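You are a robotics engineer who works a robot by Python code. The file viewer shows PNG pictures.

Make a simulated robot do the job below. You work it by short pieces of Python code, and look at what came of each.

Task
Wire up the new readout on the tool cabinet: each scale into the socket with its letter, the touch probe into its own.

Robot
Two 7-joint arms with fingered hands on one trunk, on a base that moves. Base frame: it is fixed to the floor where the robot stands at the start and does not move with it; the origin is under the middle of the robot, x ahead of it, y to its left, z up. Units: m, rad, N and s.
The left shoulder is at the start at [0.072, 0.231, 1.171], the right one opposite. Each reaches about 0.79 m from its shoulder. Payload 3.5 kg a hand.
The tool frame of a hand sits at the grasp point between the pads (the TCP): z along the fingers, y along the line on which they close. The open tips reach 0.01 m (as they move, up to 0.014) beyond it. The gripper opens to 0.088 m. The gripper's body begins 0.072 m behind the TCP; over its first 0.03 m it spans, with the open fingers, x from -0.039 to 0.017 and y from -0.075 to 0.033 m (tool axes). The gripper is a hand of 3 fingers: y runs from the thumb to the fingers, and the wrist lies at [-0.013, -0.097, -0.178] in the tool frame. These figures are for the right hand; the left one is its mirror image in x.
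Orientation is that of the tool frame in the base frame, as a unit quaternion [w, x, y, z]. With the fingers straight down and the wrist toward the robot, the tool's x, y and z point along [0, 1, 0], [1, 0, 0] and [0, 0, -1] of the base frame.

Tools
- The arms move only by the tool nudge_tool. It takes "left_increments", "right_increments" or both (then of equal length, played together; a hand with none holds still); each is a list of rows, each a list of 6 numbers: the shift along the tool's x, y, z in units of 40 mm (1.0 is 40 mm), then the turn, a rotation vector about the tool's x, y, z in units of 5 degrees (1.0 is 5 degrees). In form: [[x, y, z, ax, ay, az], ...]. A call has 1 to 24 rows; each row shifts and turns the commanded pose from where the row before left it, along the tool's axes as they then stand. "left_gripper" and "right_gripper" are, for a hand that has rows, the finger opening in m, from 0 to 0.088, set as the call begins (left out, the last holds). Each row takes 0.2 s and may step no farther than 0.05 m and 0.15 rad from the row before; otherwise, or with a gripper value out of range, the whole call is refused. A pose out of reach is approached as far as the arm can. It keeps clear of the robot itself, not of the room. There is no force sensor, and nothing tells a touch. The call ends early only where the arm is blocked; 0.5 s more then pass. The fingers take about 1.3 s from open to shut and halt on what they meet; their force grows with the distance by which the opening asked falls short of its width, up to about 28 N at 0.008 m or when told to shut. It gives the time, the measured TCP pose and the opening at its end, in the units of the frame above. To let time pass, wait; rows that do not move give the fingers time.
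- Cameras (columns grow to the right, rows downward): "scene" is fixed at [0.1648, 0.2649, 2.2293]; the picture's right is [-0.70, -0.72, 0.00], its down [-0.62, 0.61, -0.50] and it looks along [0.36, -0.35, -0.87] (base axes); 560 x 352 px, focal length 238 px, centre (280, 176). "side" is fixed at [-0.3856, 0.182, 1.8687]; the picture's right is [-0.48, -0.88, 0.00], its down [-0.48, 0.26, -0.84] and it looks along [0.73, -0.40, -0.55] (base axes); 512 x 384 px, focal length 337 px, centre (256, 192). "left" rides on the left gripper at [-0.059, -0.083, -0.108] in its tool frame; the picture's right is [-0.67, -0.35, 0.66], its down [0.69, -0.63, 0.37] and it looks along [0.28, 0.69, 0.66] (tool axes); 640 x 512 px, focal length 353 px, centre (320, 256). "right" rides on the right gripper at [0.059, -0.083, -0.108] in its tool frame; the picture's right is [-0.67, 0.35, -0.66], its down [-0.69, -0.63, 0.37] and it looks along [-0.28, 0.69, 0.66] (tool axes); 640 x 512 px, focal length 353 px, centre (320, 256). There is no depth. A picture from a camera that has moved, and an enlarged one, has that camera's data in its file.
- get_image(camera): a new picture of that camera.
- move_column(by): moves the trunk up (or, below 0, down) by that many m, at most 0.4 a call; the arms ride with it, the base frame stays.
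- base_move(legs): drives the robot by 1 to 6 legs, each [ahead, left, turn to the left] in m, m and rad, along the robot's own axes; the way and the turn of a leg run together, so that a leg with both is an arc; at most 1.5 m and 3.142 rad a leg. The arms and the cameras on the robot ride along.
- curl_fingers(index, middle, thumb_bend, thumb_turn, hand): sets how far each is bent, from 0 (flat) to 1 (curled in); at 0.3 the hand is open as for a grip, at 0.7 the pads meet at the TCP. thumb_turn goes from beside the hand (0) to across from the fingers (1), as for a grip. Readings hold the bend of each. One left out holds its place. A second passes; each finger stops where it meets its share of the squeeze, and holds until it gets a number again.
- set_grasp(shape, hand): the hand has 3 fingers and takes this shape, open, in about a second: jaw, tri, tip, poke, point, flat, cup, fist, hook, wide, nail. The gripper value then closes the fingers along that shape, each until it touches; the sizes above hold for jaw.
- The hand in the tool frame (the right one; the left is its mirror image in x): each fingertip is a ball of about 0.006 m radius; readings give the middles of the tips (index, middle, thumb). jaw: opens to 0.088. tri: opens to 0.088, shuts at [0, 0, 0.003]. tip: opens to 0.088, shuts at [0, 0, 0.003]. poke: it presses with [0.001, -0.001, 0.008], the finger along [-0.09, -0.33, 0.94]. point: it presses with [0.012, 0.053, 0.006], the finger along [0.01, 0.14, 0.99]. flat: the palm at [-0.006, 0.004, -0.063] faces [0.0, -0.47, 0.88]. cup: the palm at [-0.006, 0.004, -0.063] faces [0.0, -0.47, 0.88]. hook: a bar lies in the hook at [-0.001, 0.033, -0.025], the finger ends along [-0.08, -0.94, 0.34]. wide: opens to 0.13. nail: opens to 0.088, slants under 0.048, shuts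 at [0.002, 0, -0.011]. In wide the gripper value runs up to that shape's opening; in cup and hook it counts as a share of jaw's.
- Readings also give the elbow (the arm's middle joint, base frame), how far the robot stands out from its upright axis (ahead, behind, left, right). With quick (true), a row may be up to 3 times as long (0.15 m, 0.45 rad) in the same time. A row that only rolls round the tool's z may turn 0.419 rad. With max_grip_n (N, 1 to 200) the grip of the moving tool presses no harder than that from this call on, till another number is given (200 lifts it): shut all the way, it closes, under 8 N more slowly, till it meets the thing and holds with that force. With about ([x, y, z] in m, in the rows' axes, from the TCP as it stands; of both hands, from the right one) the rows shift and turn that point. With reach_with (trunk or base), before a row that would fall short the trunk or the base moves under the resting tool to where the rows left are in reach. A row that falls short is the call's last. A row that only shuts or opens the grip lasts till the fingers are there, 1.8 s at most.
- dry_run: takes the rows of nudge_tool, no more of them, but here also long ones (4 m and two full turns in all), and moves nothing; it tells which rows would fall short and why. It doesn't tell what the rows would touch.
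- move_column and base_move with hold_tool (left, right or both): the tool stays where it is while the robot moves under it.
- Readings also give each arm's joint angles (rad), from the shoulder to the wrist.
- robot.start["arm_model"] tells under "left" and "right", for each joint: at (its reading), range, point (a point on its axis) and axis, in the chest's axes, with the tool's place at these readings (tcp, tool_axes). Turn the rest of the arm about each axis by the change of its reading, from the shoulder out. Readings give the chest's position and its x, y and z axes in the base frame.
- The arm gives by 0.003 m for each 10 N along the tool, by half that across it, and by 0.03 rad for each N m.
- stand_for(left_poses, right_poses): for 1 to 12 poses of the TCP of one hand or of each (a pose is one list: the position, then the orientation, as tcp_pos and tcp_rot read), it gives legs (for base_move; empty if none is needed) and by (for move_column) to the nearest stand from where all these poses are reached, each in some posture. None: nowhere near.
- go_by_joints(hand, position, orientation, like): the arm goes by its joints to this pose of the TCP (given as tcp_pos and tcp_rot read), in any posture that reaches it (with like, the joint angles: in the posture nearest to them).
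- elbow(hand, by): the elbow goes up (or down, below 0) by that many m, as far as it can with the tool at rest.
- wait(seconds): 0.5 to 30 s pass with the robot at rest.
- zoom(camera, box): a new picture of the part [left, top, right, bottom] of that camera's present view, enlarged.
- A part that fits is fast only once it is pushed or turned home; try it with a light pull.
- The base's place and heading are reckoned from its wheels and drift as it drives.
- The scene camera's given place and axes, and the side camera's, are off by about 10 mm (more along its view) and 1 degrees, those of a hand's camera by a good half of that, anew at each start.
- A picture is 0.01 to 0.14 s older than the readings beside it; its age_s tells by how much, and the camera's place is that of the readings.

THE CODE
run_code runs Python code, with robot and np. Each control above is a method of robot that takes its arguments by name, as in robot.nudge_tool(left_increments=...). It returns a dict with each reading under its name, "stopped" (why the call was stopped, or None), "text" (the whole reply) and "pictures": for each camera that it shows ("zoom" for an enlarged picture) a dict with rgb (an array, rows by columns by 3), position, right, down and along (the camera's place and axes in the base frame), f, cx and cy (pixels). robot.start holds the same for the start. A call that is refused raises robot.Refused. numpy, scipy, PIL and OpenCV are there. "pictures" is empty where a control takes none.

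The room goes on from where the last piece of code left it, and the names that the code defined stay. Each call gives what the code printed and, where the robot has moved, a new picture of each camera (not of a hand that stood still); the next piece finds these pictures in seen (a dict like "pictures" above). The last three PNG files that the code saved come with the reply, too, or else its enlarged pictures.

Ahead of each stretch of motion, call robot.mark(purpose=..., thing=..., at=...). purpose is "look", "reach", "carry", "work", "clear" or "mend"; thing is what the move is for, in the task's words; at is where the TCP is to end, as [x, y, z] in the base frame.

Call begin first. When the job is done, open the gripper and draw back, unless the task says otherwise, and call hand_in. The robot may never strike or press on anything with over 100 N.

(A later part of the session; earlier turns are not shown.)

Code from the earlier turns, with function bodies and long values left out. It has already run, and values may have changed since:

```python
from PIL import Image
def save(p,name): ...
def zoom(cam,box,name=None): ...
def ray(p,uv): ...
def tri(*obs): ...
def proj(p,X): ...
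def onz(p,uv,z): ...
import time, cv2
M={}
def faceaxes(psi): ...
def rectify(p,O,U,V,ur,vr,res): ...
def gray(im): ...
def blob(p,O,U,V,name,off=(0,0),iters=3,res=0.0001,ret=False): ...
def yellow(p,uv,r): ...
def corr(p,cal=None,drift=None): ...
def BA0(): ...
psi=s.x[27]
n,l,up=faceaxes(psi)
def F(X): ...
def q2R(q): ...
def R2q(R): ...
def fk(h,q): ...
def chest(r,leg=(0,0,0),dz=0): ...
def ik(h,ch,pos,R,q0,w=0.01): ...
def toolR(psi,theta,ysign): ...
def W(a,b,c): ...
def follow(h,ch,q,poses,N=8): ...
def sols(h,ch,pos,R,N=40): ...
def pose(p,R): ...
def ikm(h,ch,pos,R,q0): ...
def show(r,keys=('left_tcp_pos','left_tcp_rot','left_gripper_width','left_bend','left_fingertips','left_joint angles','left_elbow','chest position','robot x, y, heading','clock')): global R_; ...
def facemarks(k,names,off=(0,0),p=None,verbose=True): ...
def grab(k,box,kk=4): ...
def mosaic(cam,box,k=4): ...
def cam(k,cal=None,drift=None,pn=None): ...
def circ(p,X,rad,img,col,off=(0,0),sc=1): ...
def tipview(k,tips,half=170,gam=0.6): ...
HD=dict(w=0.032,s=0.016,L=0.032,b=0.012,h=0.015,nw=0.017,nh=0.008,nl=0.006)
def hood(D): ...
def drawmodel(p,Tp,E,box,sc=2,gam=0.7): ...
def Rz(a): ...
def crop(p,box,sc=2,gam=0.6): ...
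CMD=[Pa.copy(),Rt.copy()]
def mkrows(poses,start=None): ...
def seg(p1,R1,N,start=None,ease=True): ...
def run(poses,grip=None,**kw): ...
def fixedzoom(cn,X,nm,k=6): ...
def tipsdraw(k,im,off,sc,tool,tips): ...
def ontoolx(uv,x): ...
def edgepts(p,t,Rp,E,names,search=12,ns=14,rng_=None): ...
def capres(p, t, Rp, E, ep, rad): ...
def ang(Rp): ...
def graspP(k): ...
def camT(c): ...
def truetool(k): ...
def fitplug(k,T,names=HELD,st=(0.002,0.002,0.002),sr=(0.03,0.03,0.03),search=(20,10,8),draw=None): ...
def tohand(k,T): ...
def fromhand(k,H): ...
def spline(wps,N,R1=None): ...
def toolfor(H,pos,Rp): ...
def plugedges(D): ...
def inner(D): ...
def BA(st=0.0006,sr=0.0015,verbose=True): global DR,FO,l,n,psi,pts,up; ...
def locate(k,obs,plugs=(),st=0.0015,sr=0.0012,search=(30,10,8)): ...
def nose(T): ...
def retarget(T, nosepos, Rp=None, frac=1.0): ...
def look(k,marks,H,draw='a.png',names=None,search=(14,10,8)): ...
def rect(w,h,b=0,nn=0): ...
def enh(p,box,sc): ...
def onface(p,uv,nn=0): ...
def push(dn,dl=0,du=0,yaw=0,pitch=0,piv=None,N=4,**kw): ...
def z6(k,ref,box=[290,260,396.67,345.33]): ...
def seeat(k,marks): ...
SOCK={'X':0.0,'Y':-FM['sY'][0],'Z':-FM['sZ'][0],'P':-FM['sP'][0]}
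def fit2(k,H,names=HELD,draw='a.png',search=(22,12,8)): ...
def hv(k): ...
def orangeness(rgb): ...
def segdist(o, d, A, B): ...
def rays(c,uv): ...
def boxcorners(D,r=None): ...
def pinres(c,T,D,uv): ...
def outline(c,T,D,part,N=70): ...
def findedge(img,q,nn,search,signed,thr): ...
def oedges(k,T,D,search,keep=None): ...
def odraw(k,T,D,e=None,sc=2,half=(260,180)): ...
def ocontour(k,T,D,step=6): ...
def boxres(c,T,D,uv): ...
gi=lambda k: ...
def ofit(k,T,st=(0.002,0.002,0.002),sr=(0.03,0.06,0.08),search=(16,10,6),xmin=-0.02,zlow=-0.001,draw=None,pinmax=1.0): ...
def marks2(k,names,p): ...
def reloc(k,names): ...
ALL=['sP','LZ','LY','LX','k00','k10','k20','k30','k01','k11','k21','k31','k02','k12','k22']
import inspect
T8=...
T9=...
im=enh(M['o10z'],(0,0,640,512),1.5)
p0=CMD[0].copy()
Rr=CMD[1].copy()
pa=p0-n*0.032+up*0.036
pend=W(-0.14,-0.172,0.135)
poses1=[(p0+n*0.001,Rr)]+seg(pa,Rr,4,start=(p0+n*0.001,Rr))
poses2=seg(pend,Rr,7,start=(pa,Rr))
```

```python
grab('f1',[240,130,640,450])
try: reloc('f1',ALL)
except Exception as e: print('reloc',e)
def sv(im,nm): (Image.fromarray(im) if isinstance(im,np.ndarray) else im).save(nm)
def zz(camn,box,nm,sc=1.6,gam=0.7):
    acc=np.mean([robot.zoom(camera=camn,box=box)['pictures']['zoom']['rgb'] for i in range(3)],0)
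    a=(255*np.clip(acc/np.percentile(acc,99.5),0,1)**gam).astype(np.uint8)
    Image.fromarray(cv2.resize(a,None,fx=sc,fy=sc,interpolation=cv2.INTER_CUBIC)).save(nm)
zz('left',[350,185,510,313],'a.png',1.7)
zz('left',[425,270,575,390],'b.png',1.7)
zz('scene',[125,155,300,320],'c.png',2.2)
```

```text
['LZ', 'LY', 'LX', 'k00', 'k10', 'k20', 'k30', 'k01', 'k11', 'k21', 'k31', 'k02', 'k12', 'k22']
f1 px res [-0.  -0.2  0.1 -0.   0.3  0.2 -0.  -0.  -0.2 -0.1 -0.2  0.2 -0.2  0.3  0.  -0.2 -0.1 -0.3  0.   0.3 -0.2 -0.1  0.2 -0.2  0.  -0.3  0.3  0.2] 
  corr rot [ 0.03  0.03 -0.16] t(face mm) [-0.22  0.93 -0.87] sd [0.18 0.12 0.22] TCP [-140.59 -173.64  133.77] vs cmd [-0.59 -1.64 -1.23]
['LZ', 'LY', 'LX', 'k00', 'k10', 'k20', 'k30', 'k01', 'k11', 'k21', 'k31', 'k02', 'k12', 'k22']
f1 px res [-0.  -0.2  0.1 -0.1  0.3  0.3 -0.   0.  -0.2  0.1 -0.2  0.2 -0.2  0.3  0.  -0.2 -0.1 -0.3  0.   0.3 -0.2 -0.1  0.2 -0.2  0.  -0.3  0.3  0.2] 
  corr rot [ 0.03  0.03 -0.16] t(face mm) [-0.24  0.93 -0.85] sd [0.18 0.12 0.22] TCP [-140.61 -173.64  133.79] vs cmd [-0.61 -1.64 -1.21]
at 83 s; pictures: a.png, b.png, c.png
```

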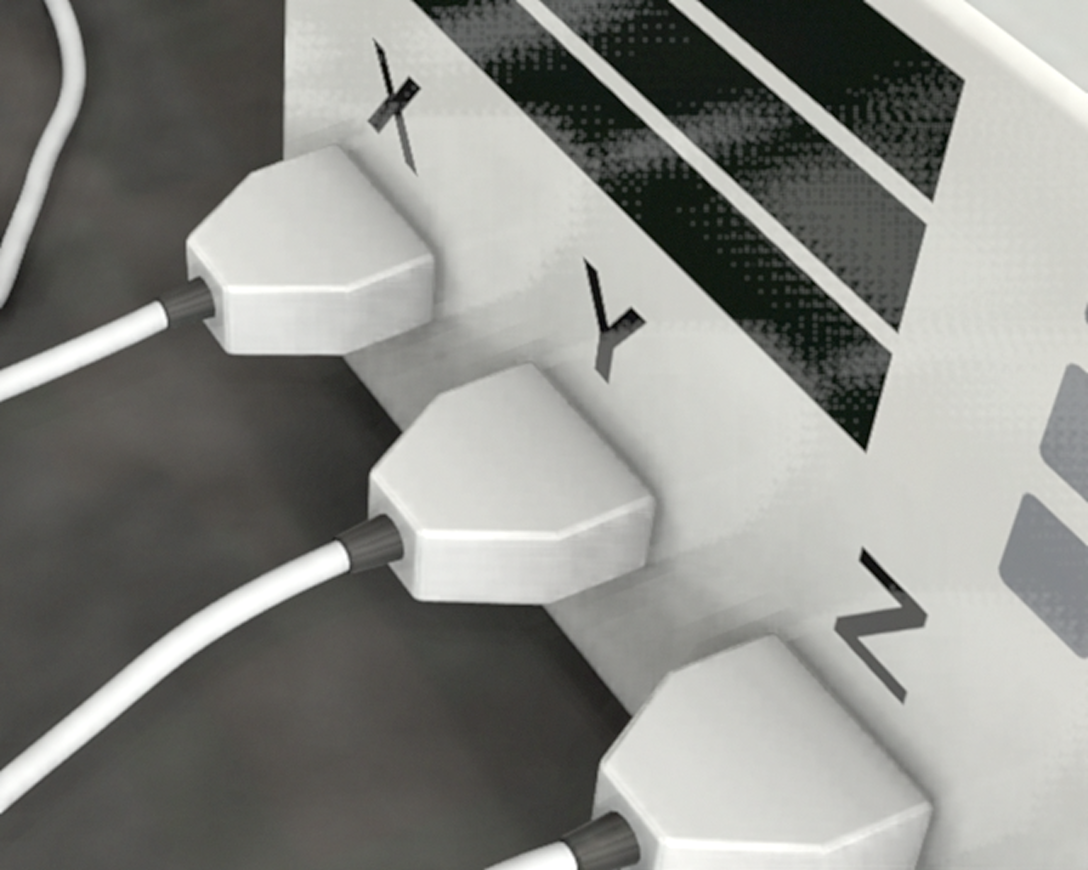

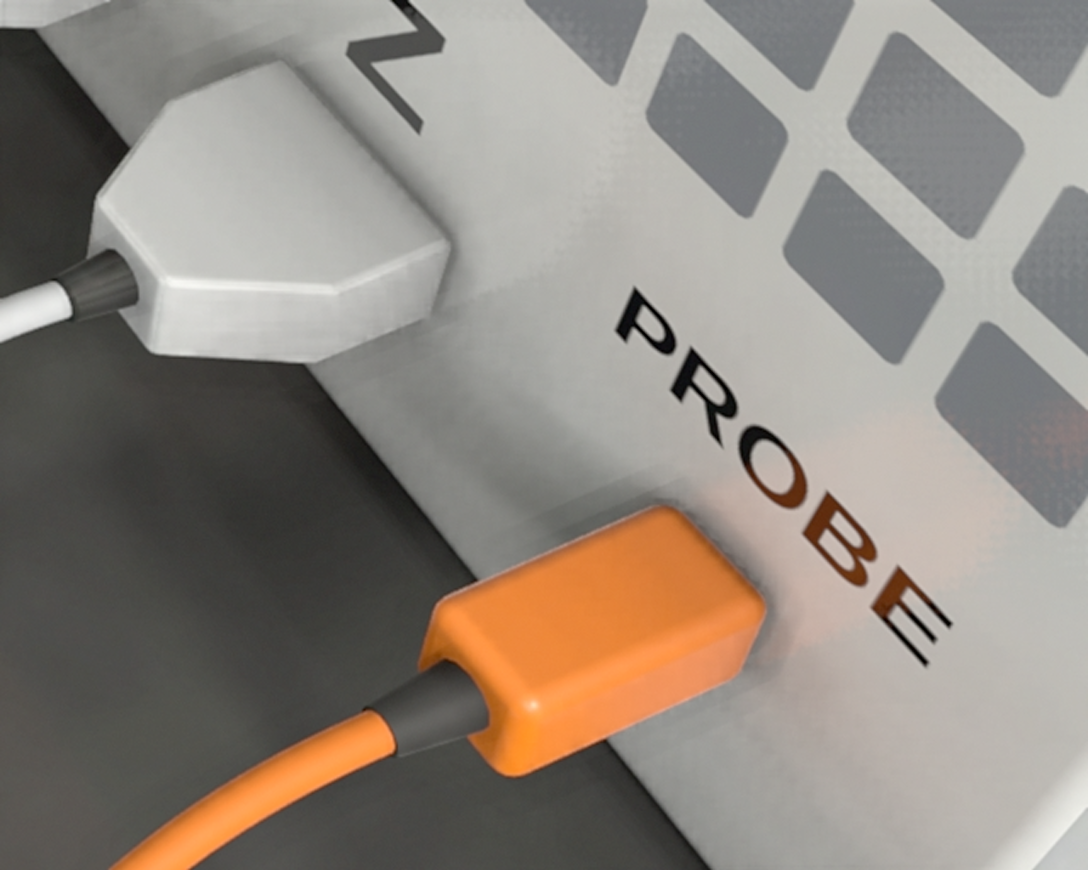

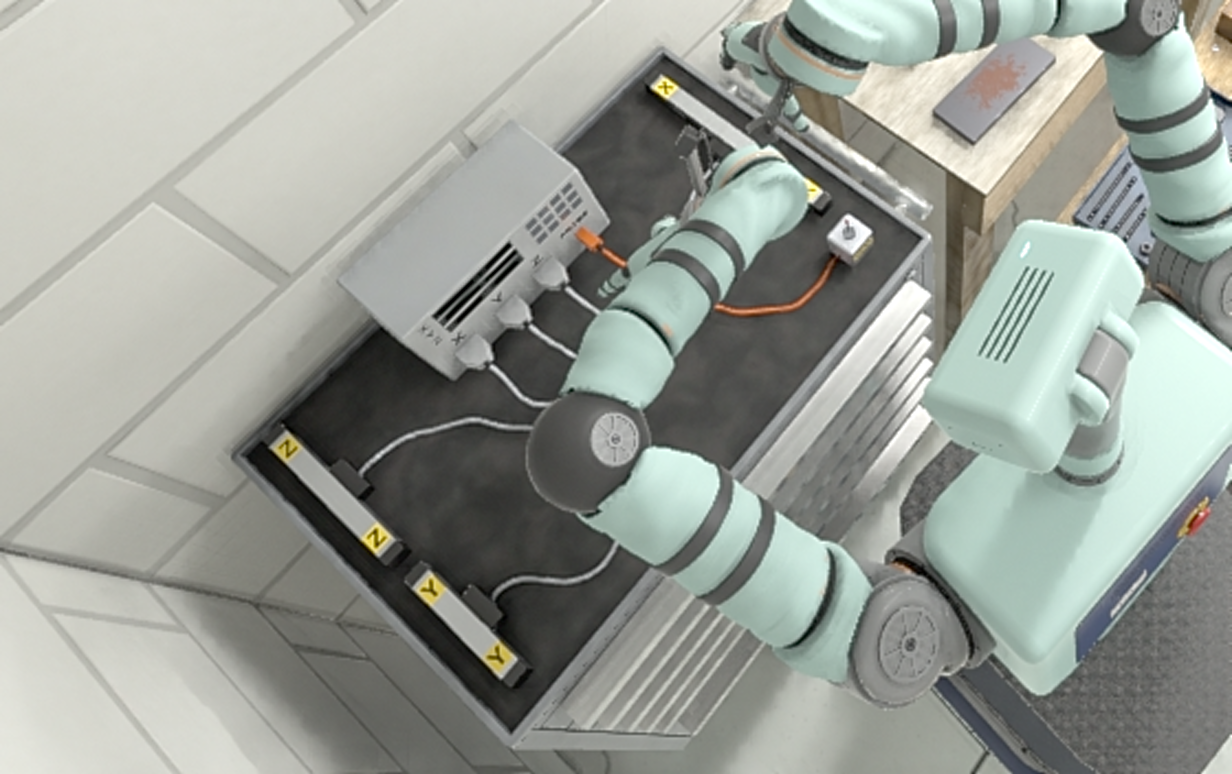

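```python
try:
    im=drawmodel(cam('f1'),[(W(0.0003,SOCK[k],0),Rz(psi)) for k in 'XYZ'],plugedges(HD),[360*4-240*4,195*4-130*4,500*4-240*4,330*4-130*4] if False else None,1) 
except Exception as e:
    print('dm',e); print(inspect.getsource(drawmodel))
print(M['f1']['rgb'].shape, M['f1']['cx'],M['f1']['cy'],M['f1']['f'])
c=cam('f1')
print([proj(c,np.array([W(0,SOCK[k],0)])) for k in 'XYZP'])
s0=robot.start['pictures']['scene']['rgb'];s1=robot.get_image(camera='scene')['pictures']['scene']['rgb']
cr=lambda a:cv2.resize((255*(a[155:320,125:300]/255.)**0.6).astype(np.uint8),None,fx=4,fy=4,interpolation=cv2.INTER_CUBIC)
Image.fromarray(np.hstack([cr(s0),cr(s1)])).save('c.png')
```

```text
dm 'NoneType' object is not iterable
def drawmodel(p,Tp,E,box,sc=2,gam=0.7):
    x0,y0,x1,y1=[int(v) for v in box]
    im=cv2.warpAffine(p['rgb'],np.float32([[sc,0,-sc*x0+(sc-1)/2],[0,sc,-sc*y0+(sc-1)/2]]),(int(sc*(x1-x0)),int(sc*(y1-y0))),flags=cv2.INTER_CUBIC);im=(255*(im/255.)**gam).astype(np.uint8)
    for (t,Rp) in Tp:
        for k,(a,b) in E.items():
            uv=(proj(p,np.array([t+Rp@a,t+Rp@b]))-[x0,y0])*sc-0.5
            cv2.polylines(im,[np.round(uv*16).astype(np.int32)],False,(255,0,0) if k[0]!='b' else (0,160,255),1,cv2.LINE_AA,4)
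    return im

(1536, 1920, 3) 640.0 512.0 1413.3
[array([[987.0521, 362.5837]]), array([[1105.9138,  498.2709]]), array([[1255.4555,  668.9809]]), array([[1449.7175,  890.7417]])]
at 85 s; pictures: c.png
```

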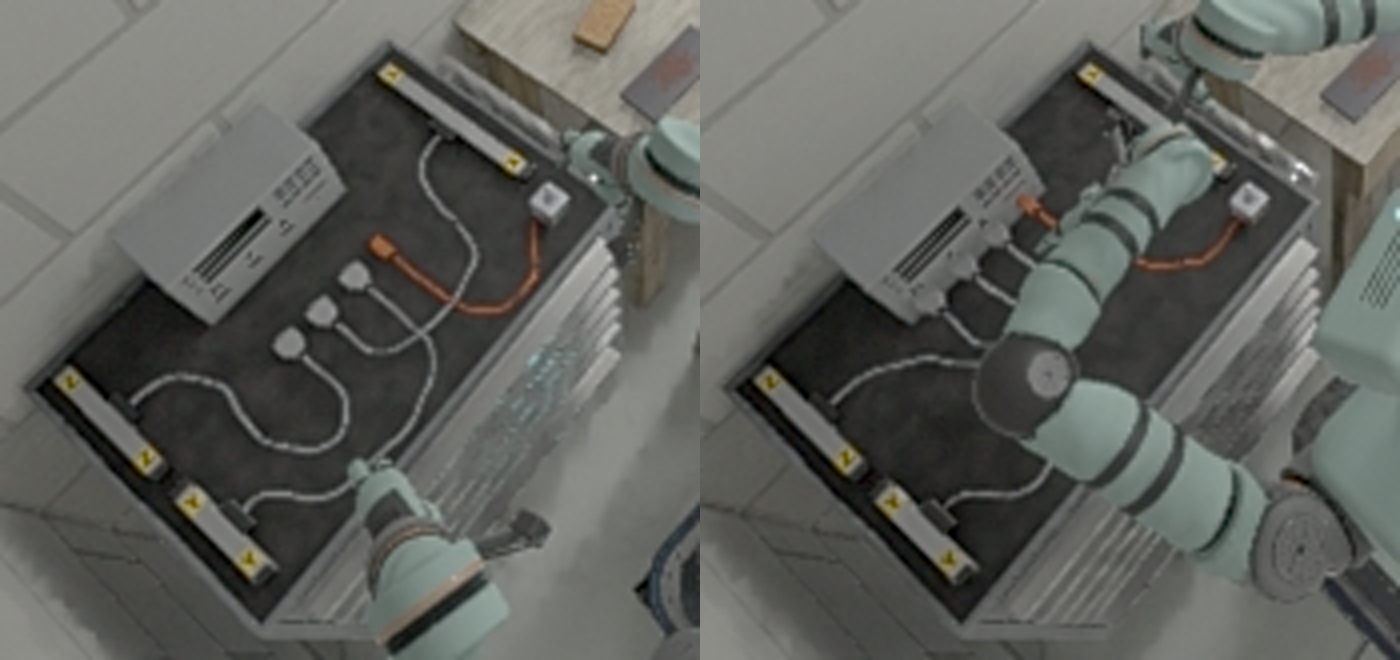

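```python
c=cam('f1')
im=drawmodel(c,[(W(0.0003,SOCK[k],0),Rz(psi)) for k in 'XYZ'],plugedges(HD),[840,280,1340,790],2)
Image.fromarray(im).save('a.png')
Tf=ofit('f1',(W(0.0002,SOCK['P'],0),Rz(psi)),st=(0.002,0.0003,0.0003),sr=(0.1,0.02,0.02),search=(10,6,5),xmin=-0.028,zlow=-0.01,draw='b.png',pinmax=-0.2)
```

```text
f1 plug [   0.2 -174.2    0. ] ang [0. 0. 0.] change [0. 0. 0.] [0. 0. 0.] sd [2.  0.3 0.3] [5.73 1.15 1.15] TIP [14. -0.  0.]
at 85 s; pictures: a.png, b.png
```

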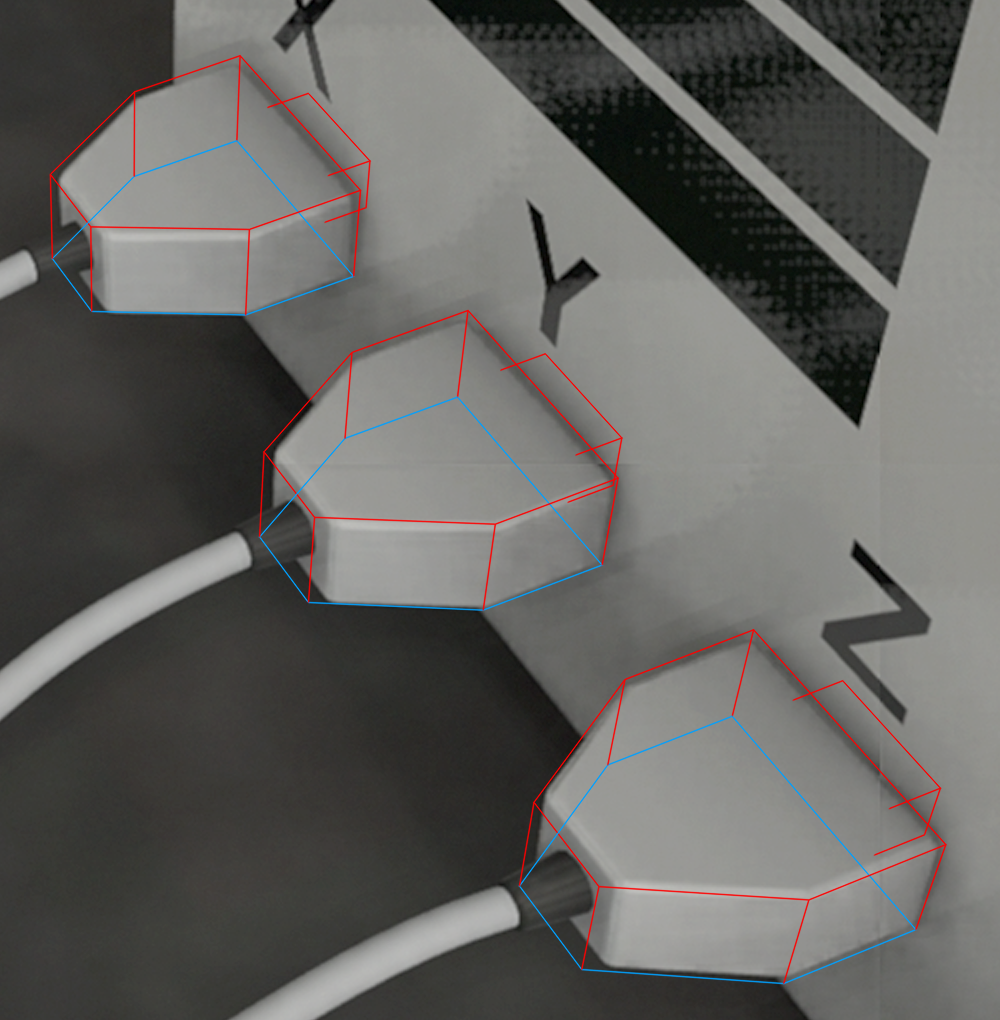

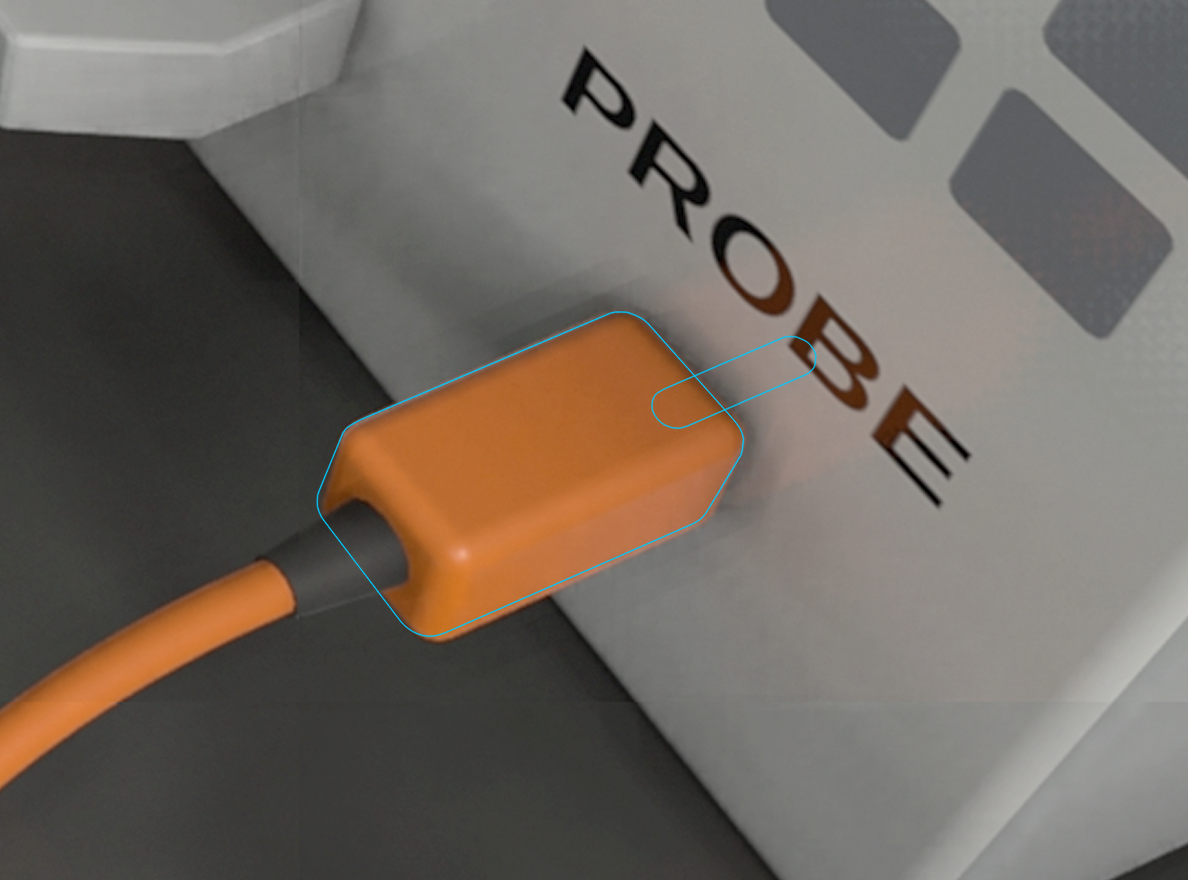

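Request:
hand_in()

```text
Handed in.
```

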